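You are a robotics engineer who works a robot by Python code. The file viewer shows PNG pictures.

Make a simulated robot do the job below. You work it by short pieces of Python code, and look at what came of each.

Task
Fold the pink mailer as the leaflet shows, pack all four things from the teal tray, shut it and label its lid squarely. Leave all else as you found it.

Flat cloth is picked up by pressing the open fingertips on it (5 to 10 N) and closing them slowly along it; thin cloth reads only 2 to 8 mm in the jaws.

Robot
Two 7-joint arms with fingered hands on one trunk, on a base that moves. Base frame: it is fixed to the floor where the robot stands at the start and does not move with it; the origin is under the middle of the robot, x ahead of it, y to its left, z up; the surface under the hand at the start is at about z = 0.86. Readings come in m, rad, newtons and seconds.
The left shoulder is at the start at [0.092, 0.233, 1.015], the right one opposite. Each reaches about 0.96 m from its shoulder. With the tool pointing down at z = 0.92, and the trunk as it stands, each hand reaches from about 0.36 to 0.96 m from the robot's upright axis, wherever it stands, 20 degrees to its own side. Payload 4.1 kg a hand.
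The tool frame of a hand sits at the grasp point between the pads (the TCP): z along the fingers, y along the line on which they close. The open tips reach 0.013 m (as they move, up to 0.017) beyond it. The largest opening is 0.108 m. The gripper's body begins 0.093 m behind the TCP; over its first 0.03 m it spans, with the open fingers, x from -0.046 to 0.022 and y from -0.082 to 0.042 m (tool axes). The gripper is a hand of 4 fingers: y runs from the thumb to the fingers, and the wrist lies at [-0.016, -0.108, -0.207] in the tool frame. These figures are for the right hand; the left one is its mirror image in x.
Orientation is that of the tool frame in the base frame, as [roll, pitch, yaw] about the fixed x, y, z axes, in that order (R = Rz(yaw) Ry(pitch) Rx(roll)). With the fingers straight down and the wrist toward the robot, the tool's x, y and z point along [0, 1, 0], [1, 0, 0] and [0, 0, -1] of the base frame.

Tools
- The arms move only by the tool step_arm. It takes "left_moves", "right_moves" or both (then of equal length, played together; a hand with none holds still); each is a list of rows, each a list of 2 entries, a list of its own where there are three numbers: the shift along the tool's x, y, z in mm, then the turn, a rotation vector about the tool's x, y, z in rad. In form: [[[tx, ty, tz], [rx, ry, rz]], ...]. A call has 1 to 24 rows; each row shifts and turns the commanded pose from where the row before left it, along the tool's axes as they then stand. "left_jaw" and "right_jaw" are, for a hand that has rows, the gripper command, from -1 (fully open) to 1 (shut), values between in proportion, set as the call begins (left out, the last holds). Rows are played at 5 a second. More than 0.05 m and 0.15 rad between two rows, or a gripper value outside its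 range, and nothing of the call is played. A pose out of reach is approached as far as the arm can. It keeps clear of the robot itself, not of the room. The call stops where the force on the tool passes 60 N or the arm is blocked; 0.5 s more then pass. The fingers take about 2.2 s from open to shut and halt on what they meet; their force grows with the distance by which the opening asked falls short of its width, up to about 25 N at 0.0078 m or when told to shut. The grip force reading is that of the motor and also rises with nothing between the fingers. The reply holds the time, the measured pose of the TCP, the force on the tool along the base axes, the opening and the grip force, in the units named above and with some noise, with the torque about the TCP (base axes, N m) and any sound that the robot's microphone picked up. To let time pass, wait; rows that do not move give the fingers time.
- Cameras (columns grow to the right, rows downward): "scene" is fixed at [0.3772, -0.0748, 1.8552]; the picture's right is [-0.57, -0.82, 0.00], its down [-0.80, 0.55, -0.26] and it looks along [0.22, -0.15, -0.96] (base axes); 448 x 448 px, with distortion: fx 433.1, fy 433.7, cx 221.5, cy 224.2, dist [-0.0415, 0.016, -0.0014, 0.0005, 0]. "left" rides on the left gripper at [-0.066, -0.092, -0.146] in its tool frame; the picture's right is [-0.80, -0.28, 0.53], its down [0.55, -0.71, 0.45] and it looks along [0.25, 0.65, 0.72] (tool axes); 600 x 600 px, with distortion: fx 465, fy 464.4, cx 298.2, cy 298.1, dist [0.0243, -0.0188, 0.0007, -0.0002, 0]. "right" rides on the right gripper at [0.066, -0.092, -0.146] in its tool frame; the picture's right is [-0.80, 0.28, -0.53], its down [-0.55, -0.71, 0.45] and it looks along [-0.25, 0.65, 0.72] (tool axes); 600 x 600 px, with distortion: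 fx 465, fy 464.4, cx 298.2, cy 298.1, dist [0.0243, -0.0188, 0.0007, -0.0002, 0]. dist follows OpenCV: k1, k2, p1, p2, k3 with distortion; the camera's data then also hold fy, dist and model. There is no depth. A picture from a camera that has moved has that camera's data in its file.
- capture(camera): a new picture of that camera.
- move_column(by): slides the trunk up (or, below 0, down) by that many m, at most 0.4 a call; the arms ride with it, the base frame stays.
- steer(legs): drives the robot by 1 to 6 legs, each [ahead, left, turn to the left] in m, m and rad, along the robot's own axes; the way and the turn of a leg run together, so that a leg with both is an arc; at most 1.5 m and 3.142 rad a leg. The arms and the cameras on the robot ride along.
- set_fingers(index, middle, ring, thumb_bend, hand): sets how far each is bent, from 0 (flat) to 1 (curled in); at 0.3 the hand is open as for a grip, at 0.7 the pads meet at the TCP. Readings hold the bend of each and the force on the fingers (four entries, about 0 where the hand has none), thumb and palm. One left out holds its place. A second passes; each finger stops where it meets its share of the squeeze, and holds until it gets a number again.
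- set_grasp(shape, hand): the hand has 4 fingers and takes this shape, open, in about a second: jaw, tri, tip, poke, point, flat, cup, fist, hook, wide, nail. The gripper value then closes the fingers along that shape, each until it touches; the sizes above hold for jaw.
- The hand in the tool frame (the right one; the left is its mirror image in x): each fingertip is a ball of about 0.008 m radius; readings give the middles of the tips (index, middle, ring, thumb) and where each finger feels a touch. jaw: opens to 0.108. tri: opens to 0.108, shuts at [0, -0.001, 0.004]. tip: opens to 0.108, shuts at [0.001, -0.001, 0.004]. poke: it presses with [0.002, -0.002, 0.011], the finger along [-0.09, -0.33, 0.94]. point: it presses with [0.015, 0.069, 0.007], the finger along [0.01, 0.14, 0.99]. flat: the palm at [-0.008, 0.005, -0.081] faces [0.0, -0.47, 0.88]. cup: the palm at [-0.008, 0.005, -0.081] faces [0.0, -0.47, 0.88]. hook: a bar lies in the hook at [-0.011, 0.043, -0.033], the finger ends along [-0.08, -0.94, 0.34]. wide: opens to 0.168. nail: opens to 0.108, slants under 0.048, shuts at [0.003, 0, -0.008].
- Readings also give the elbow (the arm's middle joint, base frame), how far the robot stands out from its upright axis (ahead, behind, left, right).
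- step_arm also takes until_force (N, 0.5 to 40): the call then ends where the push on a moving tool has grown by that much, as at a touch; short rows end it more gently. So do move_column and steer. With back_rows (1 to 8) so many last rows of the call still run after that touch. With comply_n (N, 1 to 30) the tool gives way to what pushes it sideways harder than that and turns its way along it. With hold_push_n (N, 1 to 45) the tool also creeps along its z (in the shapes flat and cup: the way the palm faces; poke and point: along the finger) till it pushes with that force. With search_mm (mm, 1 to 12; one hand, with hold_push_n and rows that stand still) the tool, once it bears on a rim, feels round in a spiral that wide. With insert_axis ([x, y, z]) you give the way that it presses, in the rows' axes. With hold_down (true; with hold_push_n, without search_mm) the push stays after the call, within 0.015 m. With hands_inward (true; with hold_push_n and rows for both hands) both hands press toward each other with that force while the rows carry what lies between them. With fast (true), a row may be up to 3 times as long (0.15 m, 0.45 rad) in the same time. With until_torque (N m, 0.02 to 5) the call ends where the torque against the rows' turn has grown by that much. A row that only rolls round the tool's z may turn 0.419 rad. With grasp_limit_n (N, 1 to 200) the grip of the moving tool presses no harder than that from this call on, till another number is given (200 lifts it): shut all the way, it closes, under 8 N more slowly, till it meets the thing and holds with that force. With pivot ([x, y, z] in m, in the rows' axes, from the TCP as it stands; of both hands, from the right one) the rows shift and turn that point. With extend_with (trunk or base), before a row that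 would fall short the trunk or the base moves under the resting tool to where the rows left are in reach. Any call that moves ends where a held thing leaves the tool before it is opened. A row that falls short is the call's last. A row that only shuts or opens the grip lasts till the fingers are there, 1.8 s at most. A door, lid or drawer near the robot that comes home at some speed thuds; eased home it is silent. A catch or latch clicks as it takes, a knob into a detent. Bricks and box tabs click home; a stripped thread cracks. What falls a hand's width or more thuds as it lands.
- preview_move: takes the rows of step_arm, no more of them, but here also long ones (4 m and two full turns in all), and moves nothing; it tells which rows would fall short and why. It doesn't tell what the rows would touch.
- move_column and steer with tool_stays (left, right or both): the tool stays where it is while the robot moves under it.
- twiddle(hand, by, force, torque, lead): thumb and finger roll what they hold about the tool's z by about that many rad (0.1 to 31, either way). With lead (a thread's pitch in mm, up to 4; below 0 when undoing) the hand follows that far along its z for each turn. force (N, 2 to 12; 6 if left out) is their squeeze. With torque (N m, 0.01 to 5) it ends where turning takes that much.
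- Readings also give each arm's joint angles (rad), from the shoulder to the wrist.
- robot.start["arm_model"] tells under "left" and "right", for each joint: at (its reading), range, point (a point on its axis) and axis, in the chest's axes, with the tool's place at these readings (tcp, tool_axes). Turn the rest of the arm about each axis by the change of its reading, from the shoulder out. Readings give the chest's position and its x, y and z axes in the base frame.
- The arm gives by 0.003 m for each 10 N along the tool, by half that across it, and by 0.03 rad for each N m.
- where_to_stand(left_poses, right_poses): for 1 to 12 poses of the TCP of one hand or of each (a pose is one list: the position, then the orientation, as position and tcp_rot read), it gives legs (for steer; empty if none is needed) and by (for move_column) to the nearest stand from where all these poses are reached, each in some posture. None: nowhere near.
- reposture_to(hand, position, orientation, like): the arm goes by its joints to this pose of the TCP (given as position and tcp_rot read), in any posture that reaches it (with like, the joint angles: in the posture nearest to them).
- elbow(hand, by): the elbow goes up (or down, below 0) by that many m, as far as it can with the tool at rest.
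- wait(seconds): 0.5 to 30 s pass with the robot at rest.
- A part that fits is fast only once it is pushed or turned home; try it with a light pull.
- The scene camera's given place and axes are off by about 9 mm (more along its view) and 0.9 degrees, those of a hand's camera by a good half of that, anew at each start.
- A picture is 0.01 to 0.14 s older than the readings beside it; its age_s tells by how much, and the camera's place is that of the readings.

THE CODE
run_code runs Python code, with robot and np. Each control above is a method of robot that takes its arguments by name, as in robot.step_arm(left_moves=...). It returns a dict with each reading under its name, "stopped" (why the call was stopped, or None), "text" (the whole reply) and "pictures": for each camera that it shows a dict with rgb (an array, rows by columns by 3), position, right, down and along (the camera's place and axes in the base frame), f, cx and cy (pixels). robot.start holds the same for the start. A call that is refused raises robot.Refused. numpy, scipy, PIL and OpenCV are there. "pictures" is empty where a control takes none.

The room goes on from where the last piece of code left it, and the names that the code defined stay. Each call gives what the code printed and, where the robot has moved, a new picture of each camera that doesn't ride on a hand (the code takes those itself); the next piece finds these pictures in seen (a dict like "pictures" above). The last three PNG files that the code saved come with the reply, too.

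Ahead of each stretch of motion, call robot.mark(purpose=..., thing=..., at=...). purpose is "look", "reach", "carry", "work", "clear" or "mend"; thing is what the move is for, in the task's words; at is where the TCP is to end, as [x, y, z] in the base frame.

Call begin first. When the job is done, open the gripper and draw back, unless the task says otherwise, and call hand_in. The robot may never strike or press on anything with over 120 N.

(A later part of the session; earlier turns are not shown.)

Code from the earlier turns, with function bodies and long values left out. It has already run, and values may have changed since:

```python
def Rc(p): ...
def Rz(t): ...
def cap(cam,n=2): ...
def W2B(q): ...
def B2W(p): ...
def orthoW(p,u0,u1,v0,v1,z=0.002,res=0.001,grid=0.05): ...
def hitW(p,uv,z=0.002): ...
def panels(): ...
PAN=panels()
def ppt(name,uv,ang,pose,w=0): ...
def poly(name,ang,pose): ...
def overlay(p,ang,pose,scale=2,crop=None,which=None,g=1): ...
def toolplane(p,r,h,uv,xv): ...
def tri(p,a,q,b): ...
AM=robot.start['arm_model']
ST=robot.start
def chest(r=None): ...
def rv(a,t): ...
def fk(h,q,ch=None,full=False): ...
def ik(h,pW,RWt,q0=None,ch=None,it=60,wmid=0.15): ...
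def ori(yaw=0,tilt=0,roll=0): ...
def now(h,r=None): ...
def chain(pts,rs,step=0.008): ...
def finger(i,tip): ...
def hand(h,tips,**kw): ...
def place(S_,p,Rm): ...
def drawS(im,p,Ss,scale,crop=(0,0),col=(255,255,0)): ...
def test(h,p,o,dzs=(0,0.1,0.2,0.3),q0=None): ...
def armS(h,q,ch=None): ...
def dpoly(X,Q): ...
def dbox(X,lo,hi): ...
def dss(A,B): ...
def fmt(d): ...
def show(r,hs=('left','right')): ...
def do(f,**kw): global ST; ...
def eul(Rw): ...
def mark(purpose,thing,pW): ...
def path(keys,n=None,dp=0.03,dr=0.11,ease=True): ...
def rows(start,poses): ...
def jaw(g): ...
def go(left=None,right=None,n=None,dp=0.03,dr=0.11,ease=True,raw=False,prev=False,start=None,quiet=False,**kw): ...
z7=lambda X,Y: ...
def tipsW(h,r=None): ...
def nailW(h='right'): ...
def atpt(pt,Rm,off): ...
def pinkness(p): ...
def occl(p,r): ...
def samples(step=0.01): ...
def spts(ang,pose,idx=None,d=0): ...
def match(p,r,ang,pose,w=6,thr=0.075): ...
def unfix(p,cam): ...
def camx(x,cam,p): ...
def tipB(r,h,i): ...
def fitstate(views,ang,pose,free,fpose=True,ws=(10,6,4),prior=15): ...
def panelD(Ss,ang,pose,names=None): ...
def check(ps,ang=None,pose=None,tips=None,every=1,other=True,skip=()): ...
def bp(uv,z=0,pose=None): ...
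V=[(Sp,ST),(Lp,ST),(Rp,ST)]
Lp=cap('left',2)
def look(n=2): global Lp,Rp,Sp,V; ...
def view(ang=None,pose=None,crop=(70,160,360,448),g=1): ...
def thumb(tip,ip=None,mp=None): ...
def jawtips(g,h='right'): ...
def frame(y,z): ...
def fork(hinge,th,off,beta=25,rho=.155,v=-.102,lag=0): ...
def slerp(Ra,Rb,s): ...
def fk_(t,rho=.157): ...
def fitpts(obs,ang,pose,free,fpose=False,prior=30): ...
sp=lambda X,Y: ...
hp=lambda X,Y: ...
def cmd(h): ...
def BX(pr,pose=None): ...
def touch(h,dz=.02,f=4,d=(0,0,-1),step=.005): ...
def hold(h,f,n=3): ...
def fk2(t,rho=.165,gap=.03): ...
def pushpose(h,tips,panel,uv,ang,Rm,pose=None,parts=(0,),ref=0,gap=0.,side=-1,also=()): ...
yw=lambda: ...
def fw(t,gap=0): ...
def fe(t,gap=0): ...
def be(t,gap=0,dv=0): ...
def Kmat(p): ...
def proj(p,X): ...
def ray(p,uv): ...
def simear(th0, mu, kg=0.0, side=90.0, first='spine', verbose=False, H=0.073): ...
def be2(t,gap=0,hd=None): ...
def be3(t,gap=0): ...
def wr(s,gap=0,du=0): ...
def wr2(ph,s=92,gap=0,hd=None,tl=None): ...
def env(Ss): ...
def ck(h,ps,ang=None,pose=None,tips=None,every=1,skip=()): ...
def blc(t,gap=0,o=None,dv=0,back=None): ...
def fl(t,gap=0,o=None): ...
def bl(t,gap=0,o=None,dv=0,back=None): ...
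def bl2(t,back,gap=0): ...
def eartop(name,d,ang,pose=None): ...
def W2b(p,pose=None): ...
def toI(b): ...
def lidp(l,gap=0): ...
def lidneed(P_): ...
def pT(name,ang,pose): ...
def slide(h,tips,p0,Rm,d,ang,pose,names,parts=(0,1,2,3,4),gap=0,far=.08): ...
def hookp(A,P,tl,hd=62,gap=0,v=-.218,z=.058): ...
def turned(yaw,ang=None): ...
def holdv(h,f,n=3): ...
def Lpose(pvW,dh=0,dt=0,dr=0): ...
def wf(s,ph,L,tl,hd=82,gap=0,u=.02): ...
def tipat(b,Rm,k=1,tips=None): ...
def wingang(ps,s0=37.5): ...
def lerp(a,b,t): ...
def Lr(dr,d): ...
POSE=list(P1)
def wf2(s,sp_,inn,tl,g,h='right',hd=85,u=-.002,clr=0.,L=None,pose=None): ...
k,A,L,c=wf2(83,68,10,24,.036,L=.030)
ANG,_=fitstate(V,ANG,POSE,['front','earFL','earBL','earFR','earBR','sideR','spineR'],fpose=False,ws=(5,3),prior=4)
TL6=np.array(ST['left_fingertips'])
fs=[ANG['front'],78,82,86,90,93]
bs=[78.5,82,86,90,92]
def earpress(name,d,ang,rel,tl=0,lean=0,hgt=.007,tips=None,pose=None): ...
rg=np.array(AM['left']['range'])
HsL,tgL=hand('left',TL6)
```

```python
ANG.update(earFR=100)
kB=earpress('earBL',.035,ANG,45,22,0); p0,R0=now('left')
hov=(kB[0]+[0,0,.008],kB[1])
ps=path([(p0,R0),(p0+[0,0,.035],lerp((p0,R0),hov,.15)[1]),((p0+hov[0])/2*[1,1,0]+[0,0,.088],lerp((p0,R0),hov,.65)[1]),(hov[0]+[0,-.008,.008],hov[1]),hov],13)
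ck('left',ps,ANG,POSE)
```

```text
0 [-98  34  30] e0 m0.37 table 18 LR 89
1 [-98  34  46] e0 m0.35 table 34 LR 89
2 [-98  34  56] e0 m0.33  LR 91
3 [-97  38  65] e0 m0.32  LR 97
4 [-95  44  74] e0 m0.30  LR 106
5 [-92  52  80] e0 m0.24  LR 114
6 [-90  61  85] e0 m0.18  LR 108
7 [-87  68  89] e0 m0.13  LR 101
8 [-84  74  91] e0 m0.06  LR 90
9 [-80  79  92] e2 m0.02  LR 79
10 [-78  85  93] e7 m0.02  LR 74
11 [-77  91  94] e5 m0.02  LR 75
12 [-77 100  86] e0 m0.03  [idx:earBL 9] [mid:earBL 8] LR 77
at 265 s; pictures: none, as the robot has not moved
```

```python
kB=earpress('earBL',.035,ANG,45,34,3)
hov=(kB[0]+[0,0,.008],kB[1])
ps=path([(p0,R0),(p0+[0,0,.035],lerp((p0,R0),hov,.2)[1]),((p0+hov[0])/2*[1,1,0]+[0,0,.078],lerp((p0,R0),hov,.7)[1]),(hov[0]+[0,-.008,.005],hov[1]),hov],13)
ck('left',ps,ANG,POSE)
bs=[78.5,82,86,90,92]; ck('left',[earpress('earBL',.035,dict(ANG,back=b),45,34-(b-78.5)*.6,3) for b in bs],[dict(ANG,back=b) for b in bs],POSE,every=2)
```

```text
0 [-98  34  27] e0 m0.38 table 16 LR 89
1 [-98  34  39] e0 m0.35 table 27 LR 89
2 [-98  34  50] e0 m0.33 table 37 LR 90
3 [-97  35  58] e0 m0.32  LR 92
4 [-96  40  64] e0 m0.32  LR 99
5 [-94  47  70] e0 m0.33  LR 108
6 [-91  56  74] e0 m0.30  LR 106
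7 [-88  65  77] e0 m0.27  LR 98
8 [-84  72  79] e0 m0.25  LR 87
9 [-80  78  80] e0 m0.22  LR 73
10 [-77  84  81] e0 m0.21  LR 63
11 [-76  91  81] e0 m0.22  [mid:earBL 12] LR 61
12 [-75 102  76] e0 m0.26  [idx:earBL 9] [mid:earBL 8] LR 67
0 [-75 102  68] e0 m0.25  [idx:earBL 2] [mid:earBL 2] LR 66
2 [-85 101  64] e0 m0.33 table 36 [idx:earBL 2] [mid:earBL 2] LR 76
4 [-92 100  59] e0 m0.40 table 30 [idx:earBL 2] [mid:earBL 2] LR 86
at 265 s; pictures: none, as the robot has not moved
```

```python
mark('reach','pink mailer (back left ear, to stand the back wall up)',kB[0])
r=go(left=ps,raw=True); show(r,('right',))
look(2); view(ANG,POSE,g=.8)
```

```text
t 268.1 stopped: None
left W [-78.4 101.9  69.2] y [0.817 0.371 0.442] z [ 0.371  0.248 -0.895] F [-0.4  0.2  2.6] gap 0.0607 ff [0.1, 2.1, 0.0, 0.0, 0.0, 0.1] q [ 0.37  0.31 -0.87  2.01 -0.63 -1.77  1.18]
  > left joints allow a turn about the tool's z of: [5.934, -0.873]
t 268.1 stopped: None
right W [-109.6 -130.5   91.7] y [0.061 0.913 0.404] z [ 0.025  0.403 -0.915] F [-1.3 -0.6  2. ] gap 0.0343 ff [2.9, 0.1, 0.1, 0.0, 0.1, 0.0] q [ 1.45  1.08 -2.06  1.97  0.56  0.34  0.62]
  > left joints allow a turn about the tool's z of: [5.934, -0.873]
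at 268 s; pictures: scene, l.png, r.png, s.png
```

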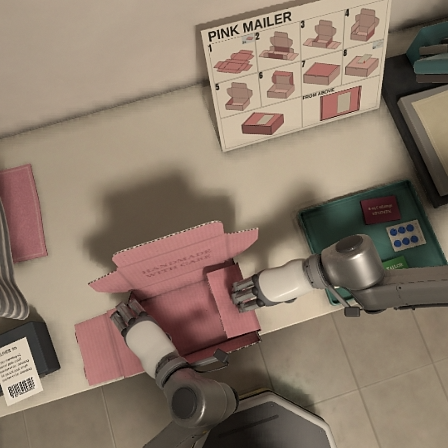

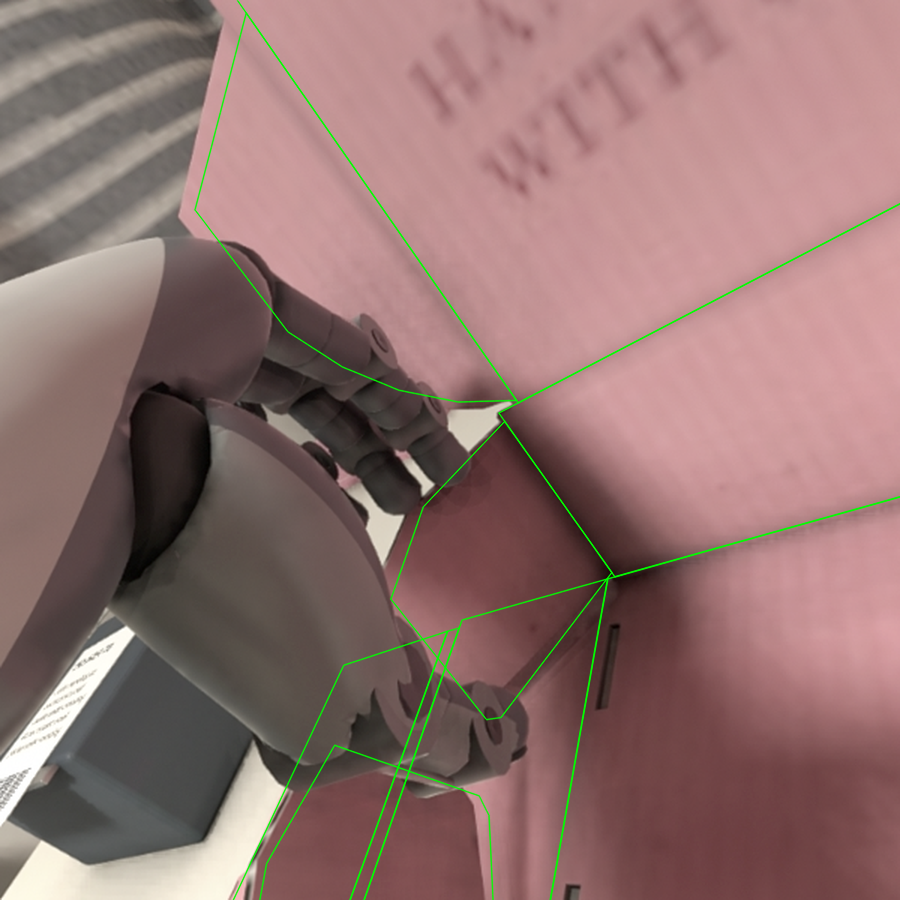

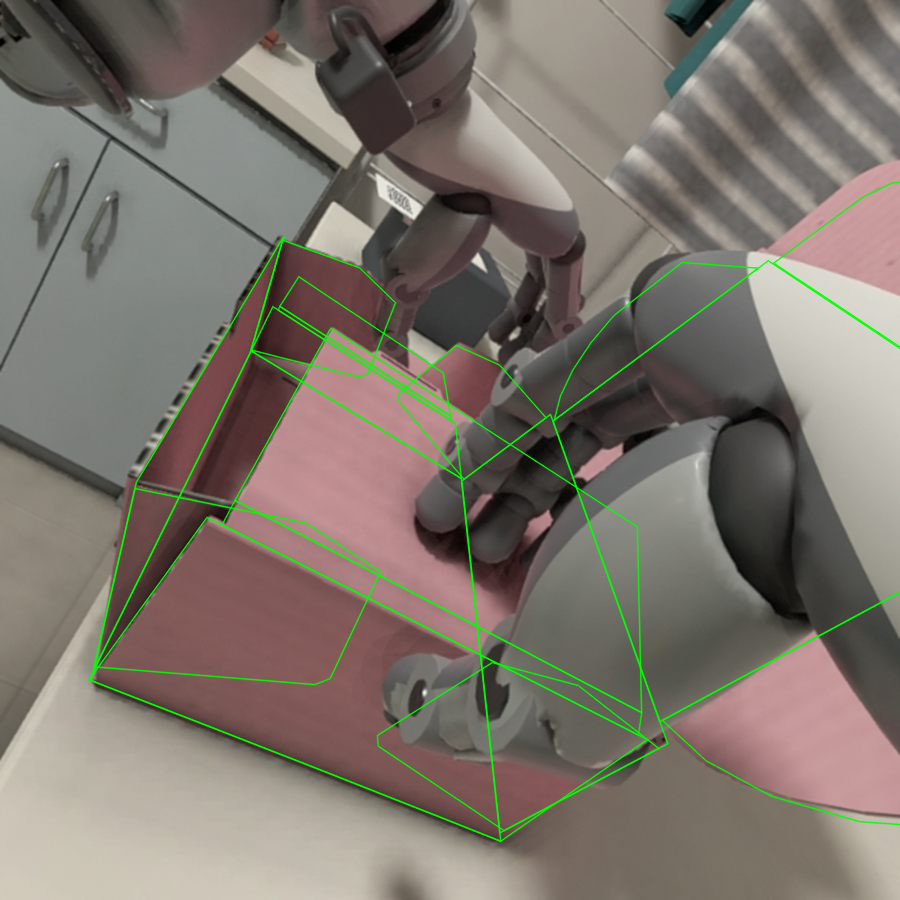

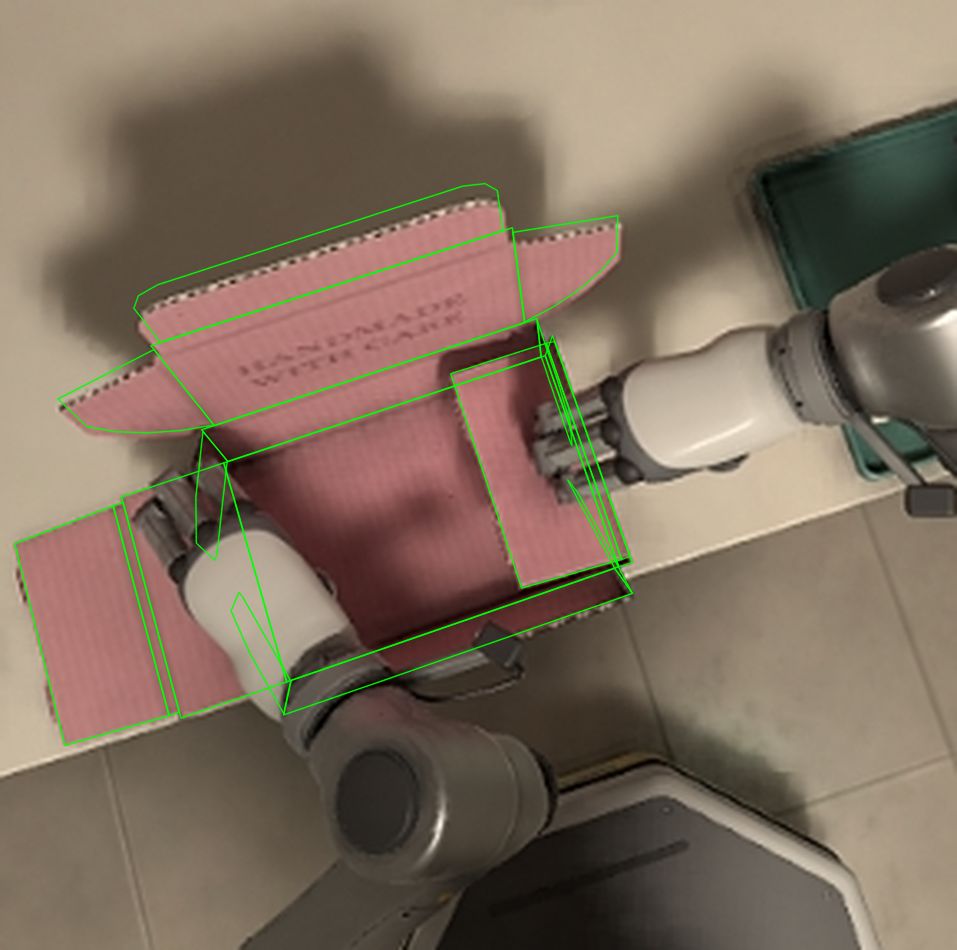

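```python
pl,Rl=now('left'); print([None if t is None else (W2b(pl+Rl@t)*1e3).round(1) for t in ST['left_touch']], (np.array([W2b(t) for t in tipsW('left')])*1e3).round(), W2b(eartop('earBL',.043,dict(ANG,back=81)))*1e3)
bs=[83,85.5,88,90.5,92.5,94.5]
ps=[earpress('earBL',.035,dict(ANG,back=b),45,34-(b-78.5)*.6,3) for b in bs]
print([(W2b(p)*1e3).round(1) for p,_ in ps],W2b(pl)*1e3)
mark('work','pink mailer (stand the back wall up)',ps[-1][0])
r=go(left=ps,raw=True,until_force=7); show(r,('right',))
pl,Rl=now('left'); print([None if t is None else (W2b(pl+Rl@t)*1e3).round(1) for t in ST['left_touch']])
look(2); view(dict(ANG,back=92),POSE,g=.8)
```

```text
[None, array([ 57.2, 134.2,  74.7]), None, None] [[ 59. 118.  82.]
 [ 53. 135.  84.]
 [ 43. 151.  88.]
 [ -9. 103.  51.]] [ 46.5023 128.6001  74.3046]
[array([ 20.2, 111.6,  65.6]), array([ 17.1, 111.5,  64.1]), array([ 14.1, 111.3,  62.3]), array([ 11.1, 111.2,  60.5]), array([  8.8, 111. ,  58.9]), array([  6.5, 110.9,  57.2])] [ 22.9063 112.4102  69.2   ]
t 270.0 stopped: None
left W [-92.8 100.3  59.6] y [0.75  0.406 0.522] z [ 0.488  0.192 -0.851] F [-0.1  0.6  6.8] gap 0.0608 ff [0.1, 7.1, 0.0, 0.1, 0.0, 0.0] q [ 0.28  0.34 -0.91  2.03 -0.76 -1.66  1.33]
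  > left joints allow a turn about the tool's z of: [6.109, -1.047]
t 270.0 stopped: None
right W [-109.5 -130.9   91.5] y [0.061 0.913 0.404] z [ 0.026  0.403 -0.915] F [0.  0.3 2.8] gap 0.0349 ff [2.7, 0.0, 0.0, 0.0, 0.0, 0.0] q [ 1.45  1.08 -2.06  1.97  0.56  0.34  0.62]
  > left joints allow a turn about the tool's z of: [6.109, -1.047]
[None, array([ 41.9, 133.8,  69.2]), None, None]
at 270 s; pictures: scene, l.png, r.png, s.png
```

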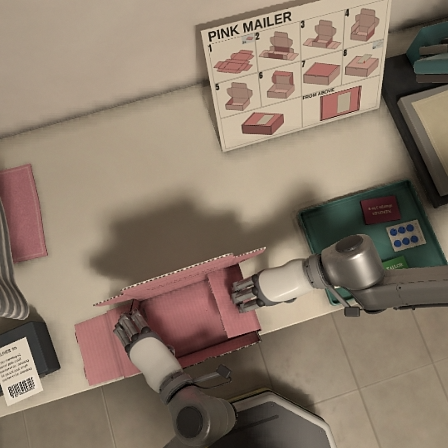

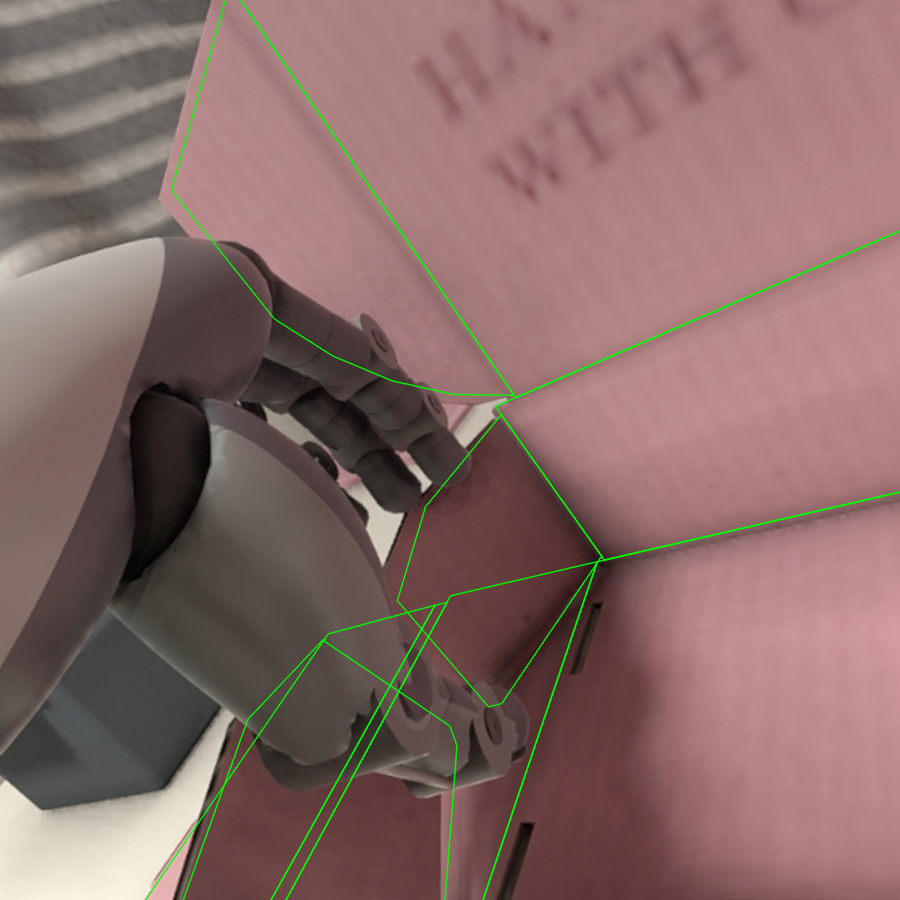

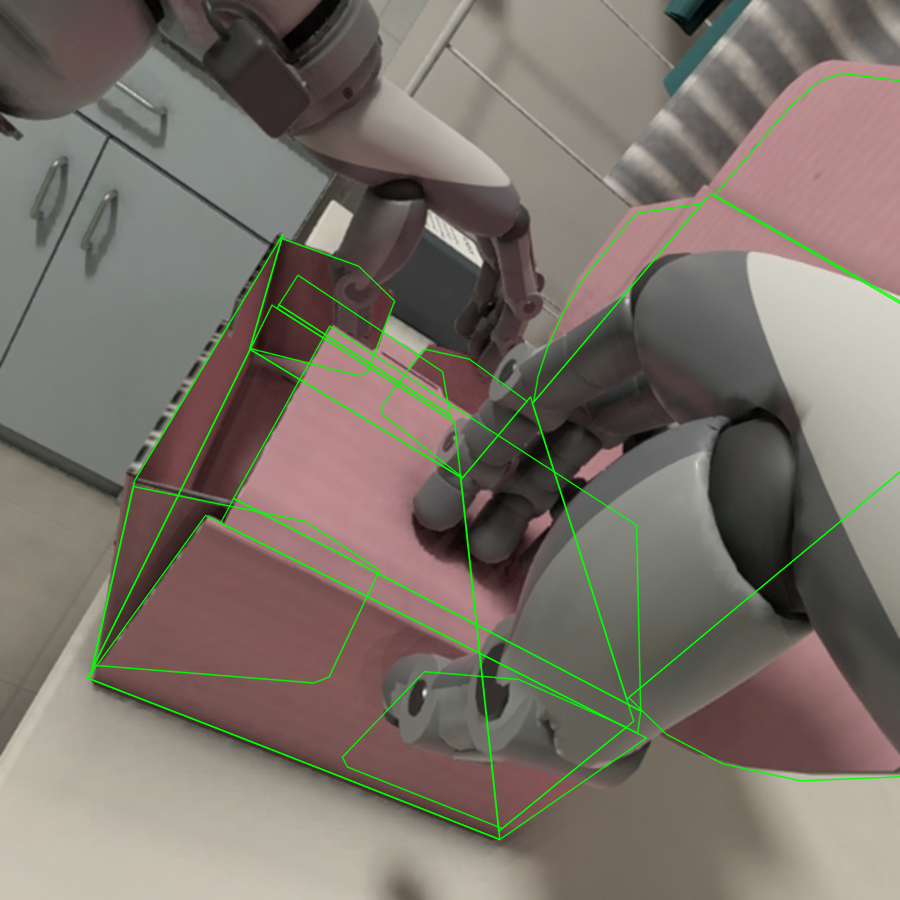

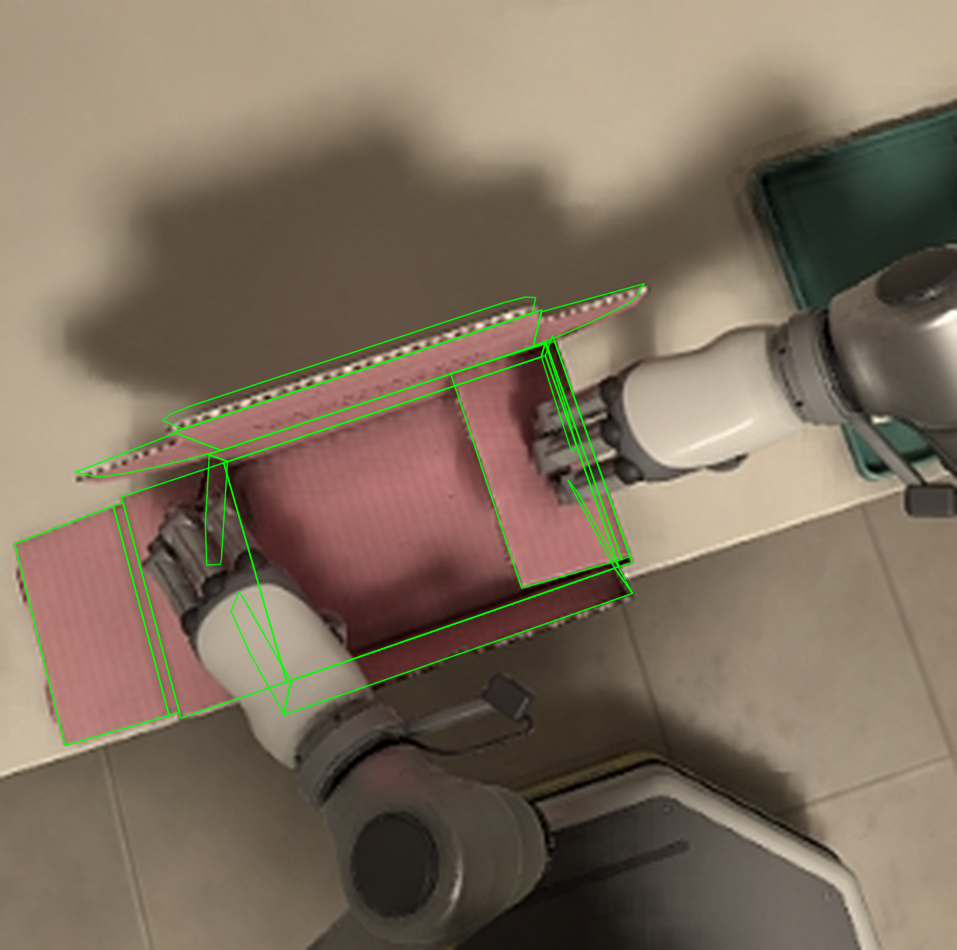

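```python
def eartip(name,d,ang,hd,tl,k=0,hgt=.009,tips=None,pose=None,h='left',roll=0):
    "fingertip k on the ear's top edge"
    pose=POSE if pose is None else pose; tips=TL6 if tips is None else tips
    fr=name[3]=='F'; w=ang['front' if fr else 'back']; Rb=Rz(pose[2]); Rw=rv((0,1,0),np.radians((w-90) if fr else (90-w)))
    return atpt(eartop(name,d,ang,pose)+Rb@Rw@[0,0,hgt],Rb@ori(hd,tl,roll),tips[k])
obs=[(Lp,'earFL',(-.0815,.183),hp(441,790)),(Lp,'earFL',(-.1297,.183),hp(236,718))]
print(proj(Lp,W2B([ppt('earFL',q,ANG,POSE) for q in PAN['earFL'][3]]))*1.5)
ANG['earBL']=62
for hd,tl in ((15,35),(0,40),(-15,40),(15,45)):
    print(hd,tl); fs=[75,93]; ck('left',[eartip('earFL',.038,dict(ANG,front=f),hd,tl-(f-75)*.5) for f in fs],[dict(ANG,front=f,back=84) for f in fs],POSE)
```

```text
[[ 431.1797 1063.2084]
 [ 456.2701  745.1288]
 [ 449.292   725.3486]
 [ 321.9582  639.309 ]
 [ 247.1213  718.6185]
 [ 155.2519  975.5894]]
15 35
0 [-195  109   67] e0 m0.24  [idx:earFL 1] LR 194
1 [-173  109   63] e0 m0.22  [idx:earFL 1] LR 183
0 40
0 [-192  118   64] e0 m0.21  [idx:earFL 1] [mid:earFL 12] LR 197
1 [-170  118   60] e0 m0.18 table 36 [idx:earFL 1] LR 192
-15 40
0 [-189  125   64] e0 m0.21  [idx:earFL 1] [mid:earFL 10] LR 198
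1 [-167  127   60] e0 m0.17 table 34 [idx:earFL 1] [mid:earFL 11] LR 193
15 45
0 [-192  110   61] e0 m0.35  [idx:earFL 1] LR 194
1 [-170  110   57] e0 m0.31 table 30 [idx:earFL 1] LR 186
at 270 s; pictures: none, as the robot has not moved
```

```python
ANG['back']=84
kF=eartip('earFL',.038,ANG,12,42); hov=(kF[0]+[0,0,.010],kF[1]); p0,R0=now('left'); Rb=Rz(POSE[2])
st=(p0+[0,0,-.0035],R0)
ks=[(p0+Rb@[.008,0,.010],R0),(p0+Rb@[.004,0,.045],lerp(st,hov,.1)[1]),(p0+Rb@[-.035,.003,.066],lerp(st,hov,.35)[1]),(hov[0]+[.012,0,.04],lerp(st,hov,.8)[1]),hov]
ps=path([st]+ks,14); ck('left',ps,ANG,POSE)
```

```text
0 [-87 100  63] e0 m0.36 table 34 [idx:earBL 8] [mid:earBL -0] [rng:earBL 10] LR 85
1 [-85 101  73] e0 m0.36  [mid:earBL 9] LR 84
2 [-86 100  87] e0 m0.36  LR 87
3 [-88 100 101] e0 m0.35  LR 94
4 [-94 101 112] e0 m0.36  LR 104
5 [-110  101  121] e0 m0.34  LR 123
6 [-128  102  126] e0 m0.29  LR 143
7 [-146  105  124] e0 m0.25  LR 164
8 [-165  109  120] e0 m0.22  LR 186
9 [-178  111  114] e0 m0.20  LR 197
10 [-184  111  107] e0 m0.21  LR 197
11 [-189  111   96] e0 m0.23  LR 196
12 [-191  111   83] e0 m0.25  LR 196
13 [-192  111   73] e0 m0.28  [idx:earFL 11] LR 195
at 270 s; pictures: none, as the robot has not moved
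```

```python
mark('reach','pink mailer (front left ear, to stand the front wall up)',kF[0])
r=go(left=ps,raw=True,start={'left':st}); show(r,('right',))
look(2)
A1,P1=fitstate(V,ANG,POSE,['back','front','earFL','earBL','earFR','earBR','sideR','spineR'],ws=(6,4,3),prior=4)
view(A1,P1,g=.8); print((np.array([W2b(t,P1) for t in tipsW('left')])*1e3).round(1), W2b(eartop('earFL',.038,A1,P1),P1)*1e3)
```

```text
t 273.3 stopped: None
left W [-192.2  111.4   73.3] y [0.729 0.172 0.662] z [ 0.644  0.153 -0.749] F [-0.  -0.6 -0.6] gap 0.0599 ff [0.1, 0.0, 0.0, 0.0, 0.0, 0.1] q [ 0.08  0.57 -1.1   2.26 -1.03 -1.52  1.36]
  > left joints allow a turn about the tool's z of: [4.014, -1.396]
t 273.3 stopped: None
right W [-109.5 -130.3   91. ] y [0.063 0.914 0.402] z [ 0.027  0.401 -0.916] F [ 0.5 -0.2  2.2] gap 0.0353 ff [2.2, 0.1, 0.0, 0.0, 0.0, 0.0] q [ 1.45  1.08 -2.06  1.96  0.56  0.34  0.62]
  > left joints allow a turn about the tool's z of: [4.014, -1.396]
n [166, 66, 104] pose [-98.8 -11.2] 1.33 {'back': '84.0±0.1', 'front': '76.0±0.3', 'earFL': '75.7±0.8', 'earBL': '63.2±1.4', 'earFR': '105.2±5.6', 'earBR': '80.3±1.2', 'sideR': '89.4±0.3', 'spineR': '5.4±3.8'}
[[ -58.8  121.7   95.2]
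 [ -62.8  138.9   94.5]
 [ -68.2  157.7   99. ]
 [-117.5  122.5   46.7]] [-56.4307 123.3731  75.9045]
at 273 s; pictures: scene, l.png, r.png, s.png
```

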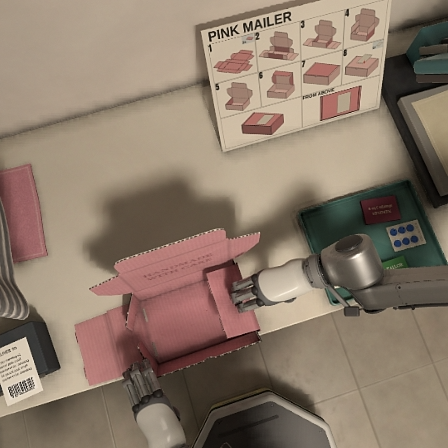

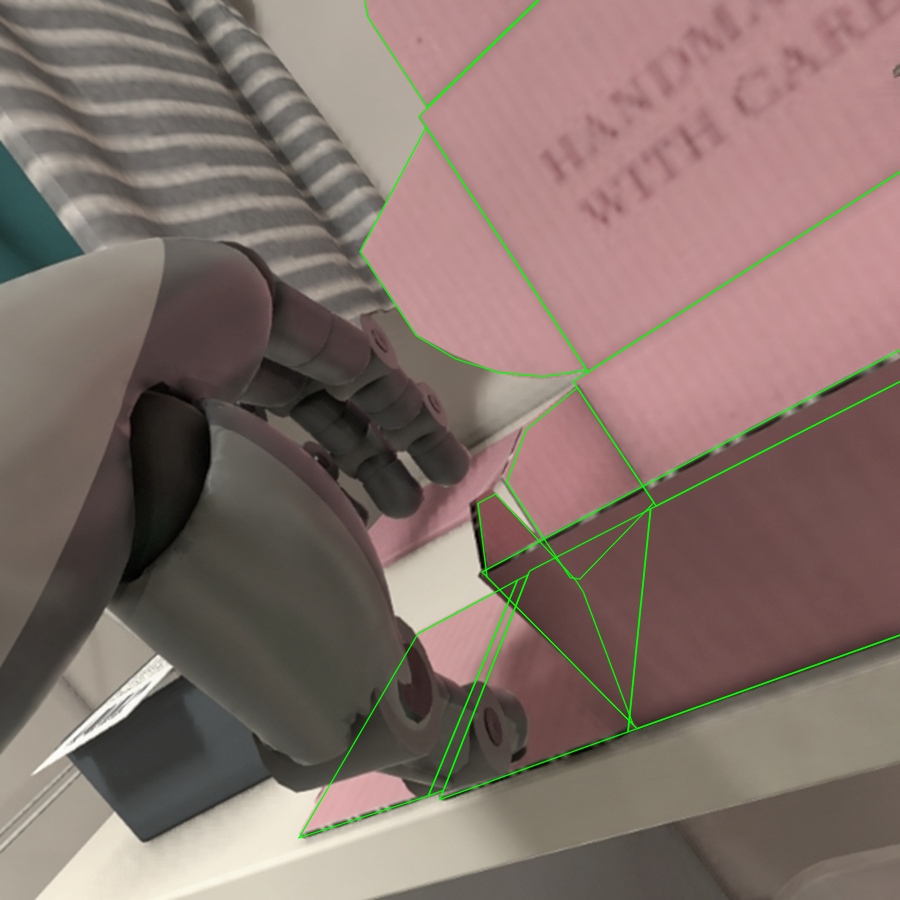

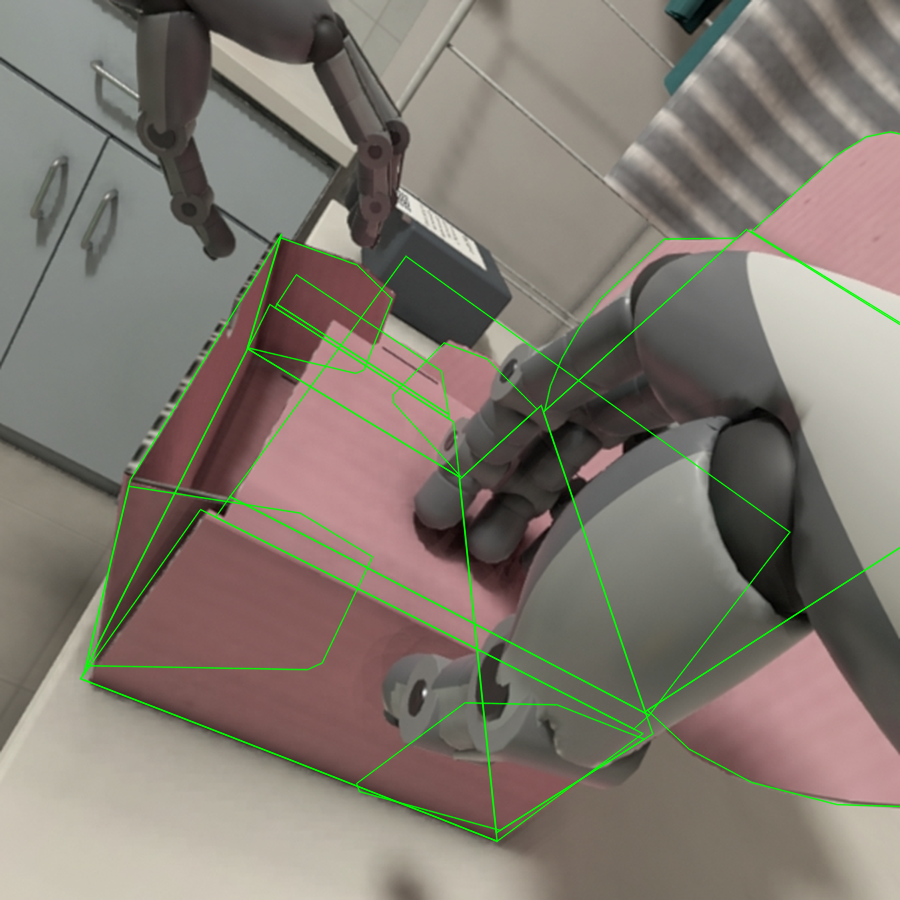

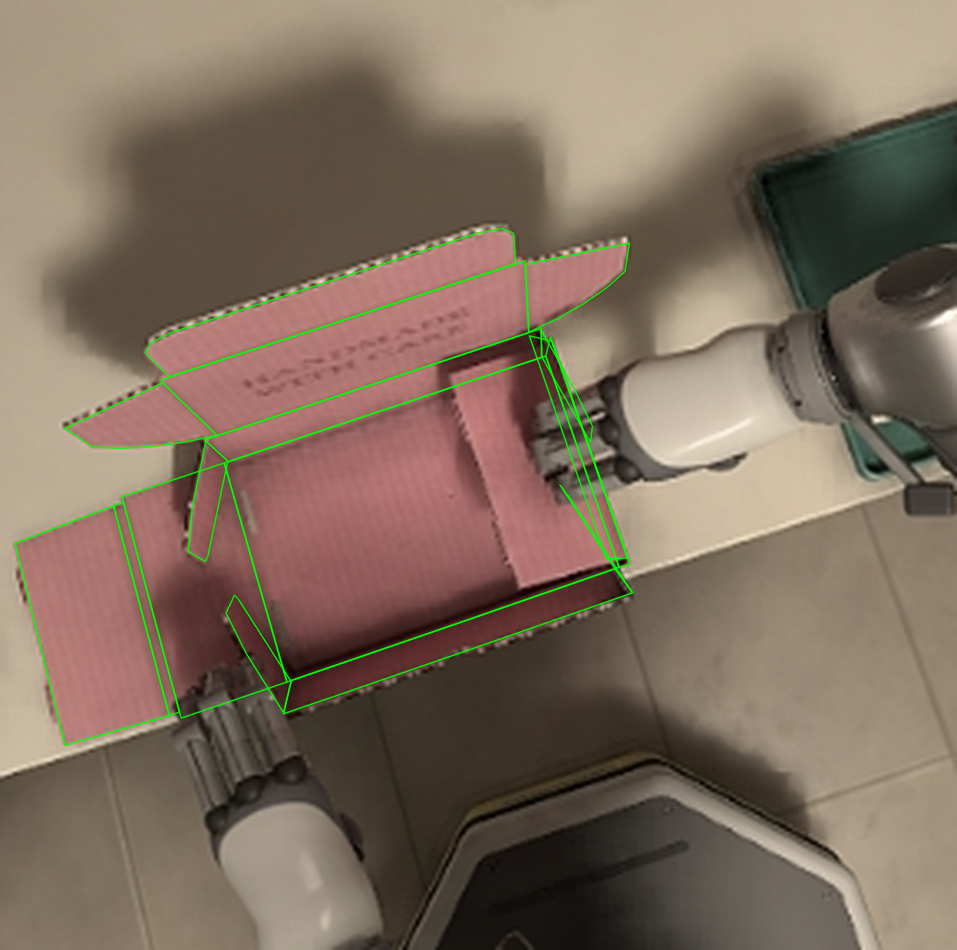

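```python
ANG.update(back=84,front=75,earFL=74,earBL=61,earBR=90,earFR=99)
fs=[75,78,81,84,87,90,92.5,95]
ps=[eartip('earFL',.038,dict(ANG,front=f),12,42-(f-75)*.4) for f in fs]
ps=[(ps[0][0]+[0,0,.004],ps[0][1])]+ps
mark('work','pink mailer (stand the front wall up)',ps[-1][0])
r=go(left=ps,raw=True,until_force=8); show(r,('right',))
pl,Rl=now('left'); print([None if t is None else (W2b(pl+Rl@t)*1e3).round(1) for t in ST['left_touch']])
look(2); view(dict(ANG,front=92),POSE,g=.8)
```

```text
t 275.6 stopped: None
left W [-169.7  112.9   59.4] y [0.803 0.188 0.565] z [ 0.551  0.126 -0.825] F [-0.9 -0.6  1.6] gap 0.0602 ff [1.1, 0.0, 0.0, 0.0, 0.1, 0.0] q [ 0.13  0.56 -1.04  2.25 -0.84 -1.52  1.32]
  > left joints allow a turn about the tool's z of: [5.934, -1.396]
t 275.6 stopped: None
right W [-109.9 -130.3   91. ] y [0.063 0.913 0.402] z [ 0.026  0.401 -0.916] F [1.1 0.1 1.6] gap 0.035 ff [2.2, 0.1, 0.1, 0.0, 0.0, 0.0] q [ 1.45  1.08 -2.06  1.96  0.56  0.34  0.62]
  > left joints allow a turn about the tool's z of: [5.934, -1.396]
[array([-34.8, 123.9,  71.6]), None, None, None]
at 276 s; pictures: scene, l.png, r.png, s.png
```

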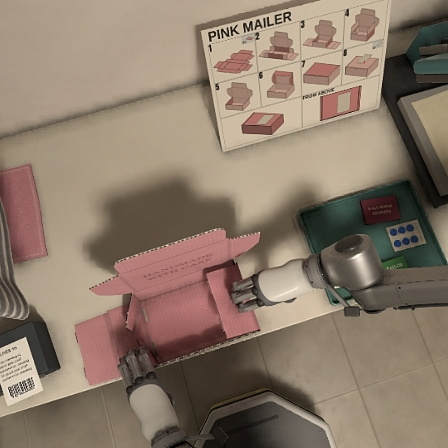

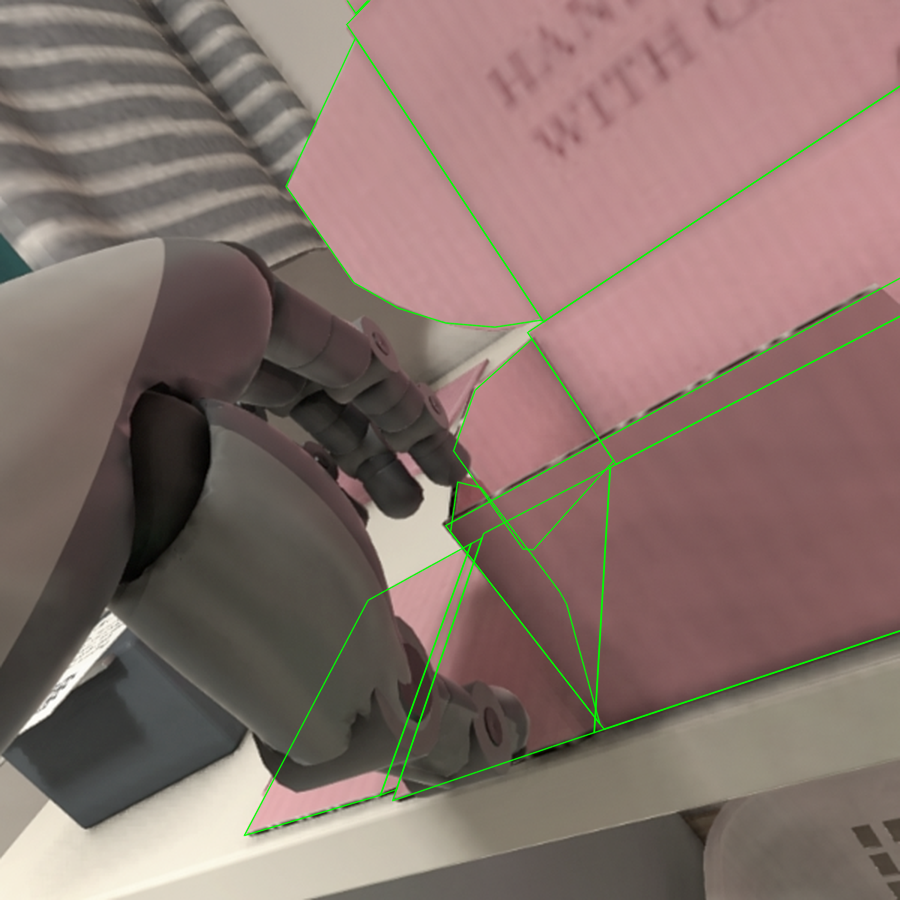

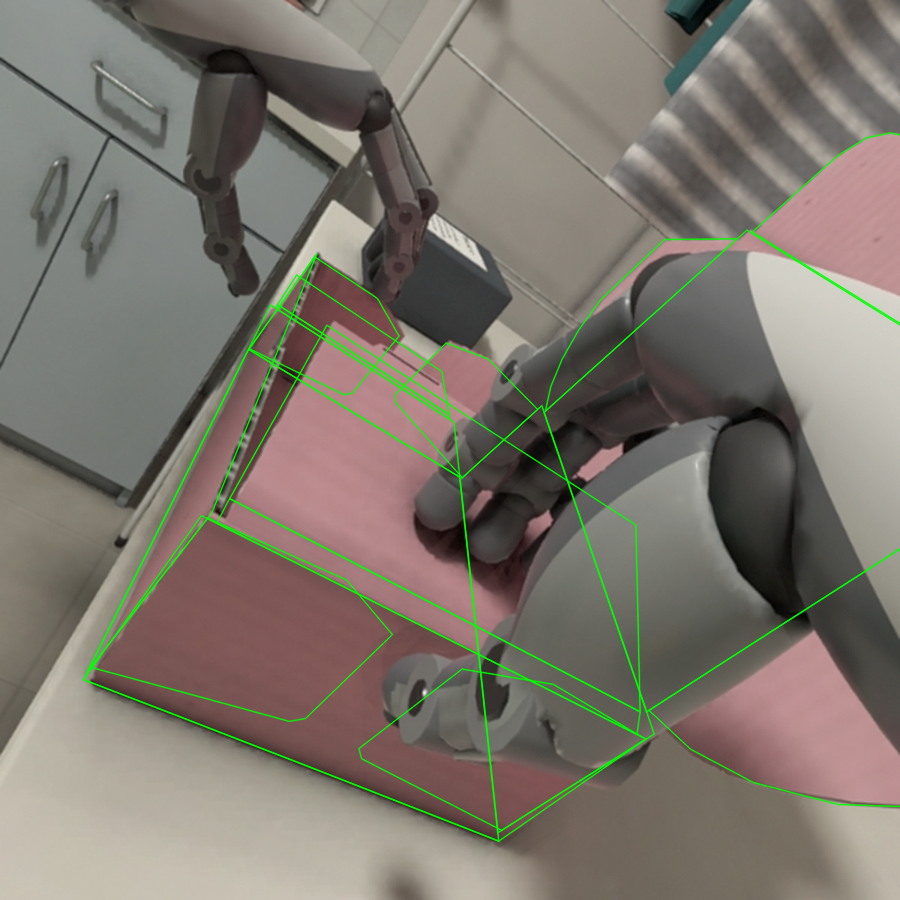

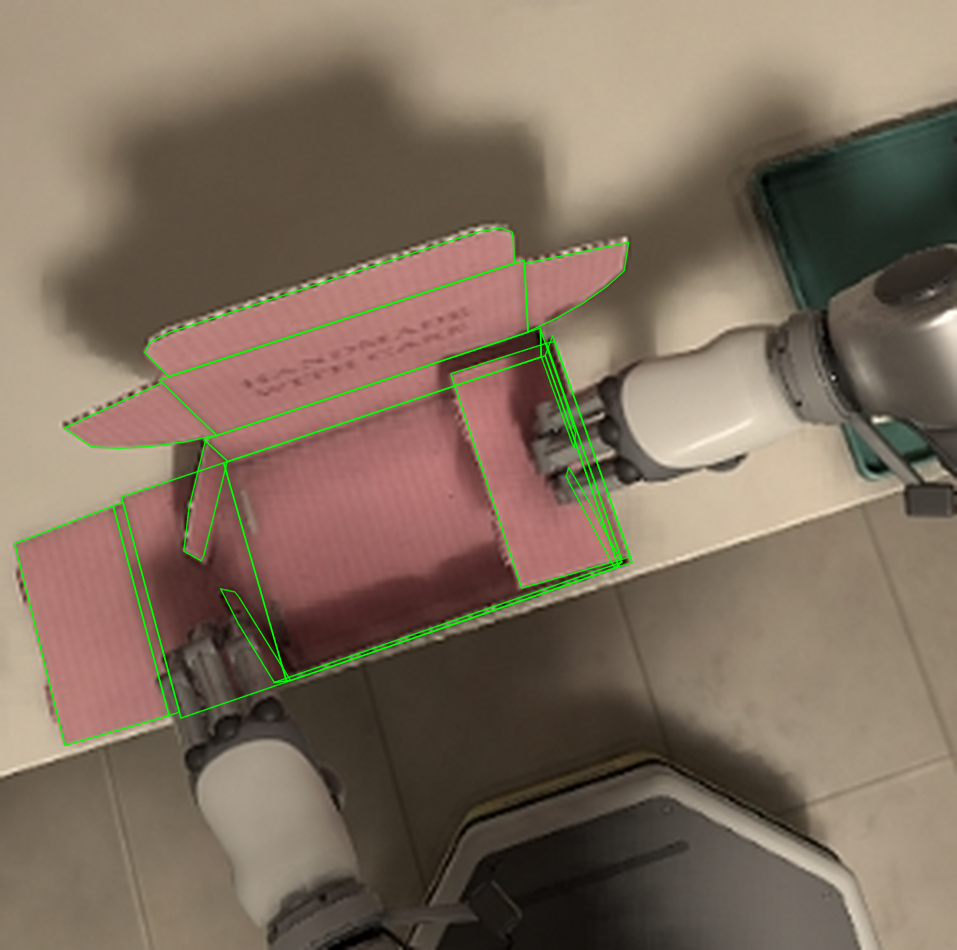

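```python
ANG.update(front=89.5)
K_=[wf2(88,75,10,23,.035,L=.027),wf2(88,85,17,19,.035,L=.028),wf2(88,88,30,14,.035),wf2(88,90,45,7,.035)]
print([(round(k[2]*1e3,1),round(k[3]*1e3,1)) for k in K_])
ps=path([now('right')]+[k[0] for k in K_],10); ck('right',ps,ANG if 0 else None,POSE,every=3)
pl,Rl=now('left'); d=eartip('earFL',.038,dict(ANG,front=92.5),12,35)[0]-eartip('earFL',.038,dict(ANG,front=95),12,35)[0]
psL=[(pl+d*min(1,(k+1)/3),Rl) for k in range(10)]
mark('work','pink mailer (fold right inner wall over)',ps[-1][0])
r=go(left=psL,right=ps,raw=True,until_force=13); pr,Rr=now('right'); print([None if t is None else (W2b(pr+Rr@t)*1e3).round() for t in ST['right_touch']], (np.array([W2b(t) for t in tipsW('right')])*1e3).round())
look(2); view(K_[-1][1],g=.7)
```

```text
[(27.0, np.float64(3.8)), (28.0, np.float64(1.2)), (30.5, np.float64(0.1)), (35.9, np.float64(0.0))]
0 [-110 -125   87] e0 m0.52  LR 184
3 [-110 -119   75] e0 m0.48  LR 176
6 [-110 -116   65] e0 m0.40  LR 169
9 [-110 -116   59] e0 m0.33  LR 166
t 278.4 stopped: None
left W [-172.8  112.9   59.4] y [0.802 0.191 0.566] z [ 0.551  0.13  -0.824] F [-0.8 -0.4  1.6] gap 0.0607 ff [1.1, 0.0, 0.0, 0.1, 0.0, 0.0] q [ 0.13  0.56 -1.05  2.26 -0.84 -1.54  1.32]
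right W [-109.8 -115.    60.7] y [0.057 0.99  0.125] z [ 0.012  0.125 -0.992] F [0.8 0.7 2.4] gap 0.0348 ff [0.0, 2.6, 0.0, 0.0, 0.0, 0.1] q [ 1.65  0.91 -2.24  1.97  0.56  0.14  0.76]
  > left joints allow a turn about the tool's z of: [5.934, -1.396]
  > right joints allow a turn about the tool's z of: [2.793, -5.061]
[None, array([  2., -81.,  51.]), None, None] [[ -20.  -77.   59.]
 [  -2.  -80.   60.]
 [  16.  -80.   64.]
 [ -13. -129.   55.]]
at 278 s; pictures: scene, l.png, r.png, s.png
```

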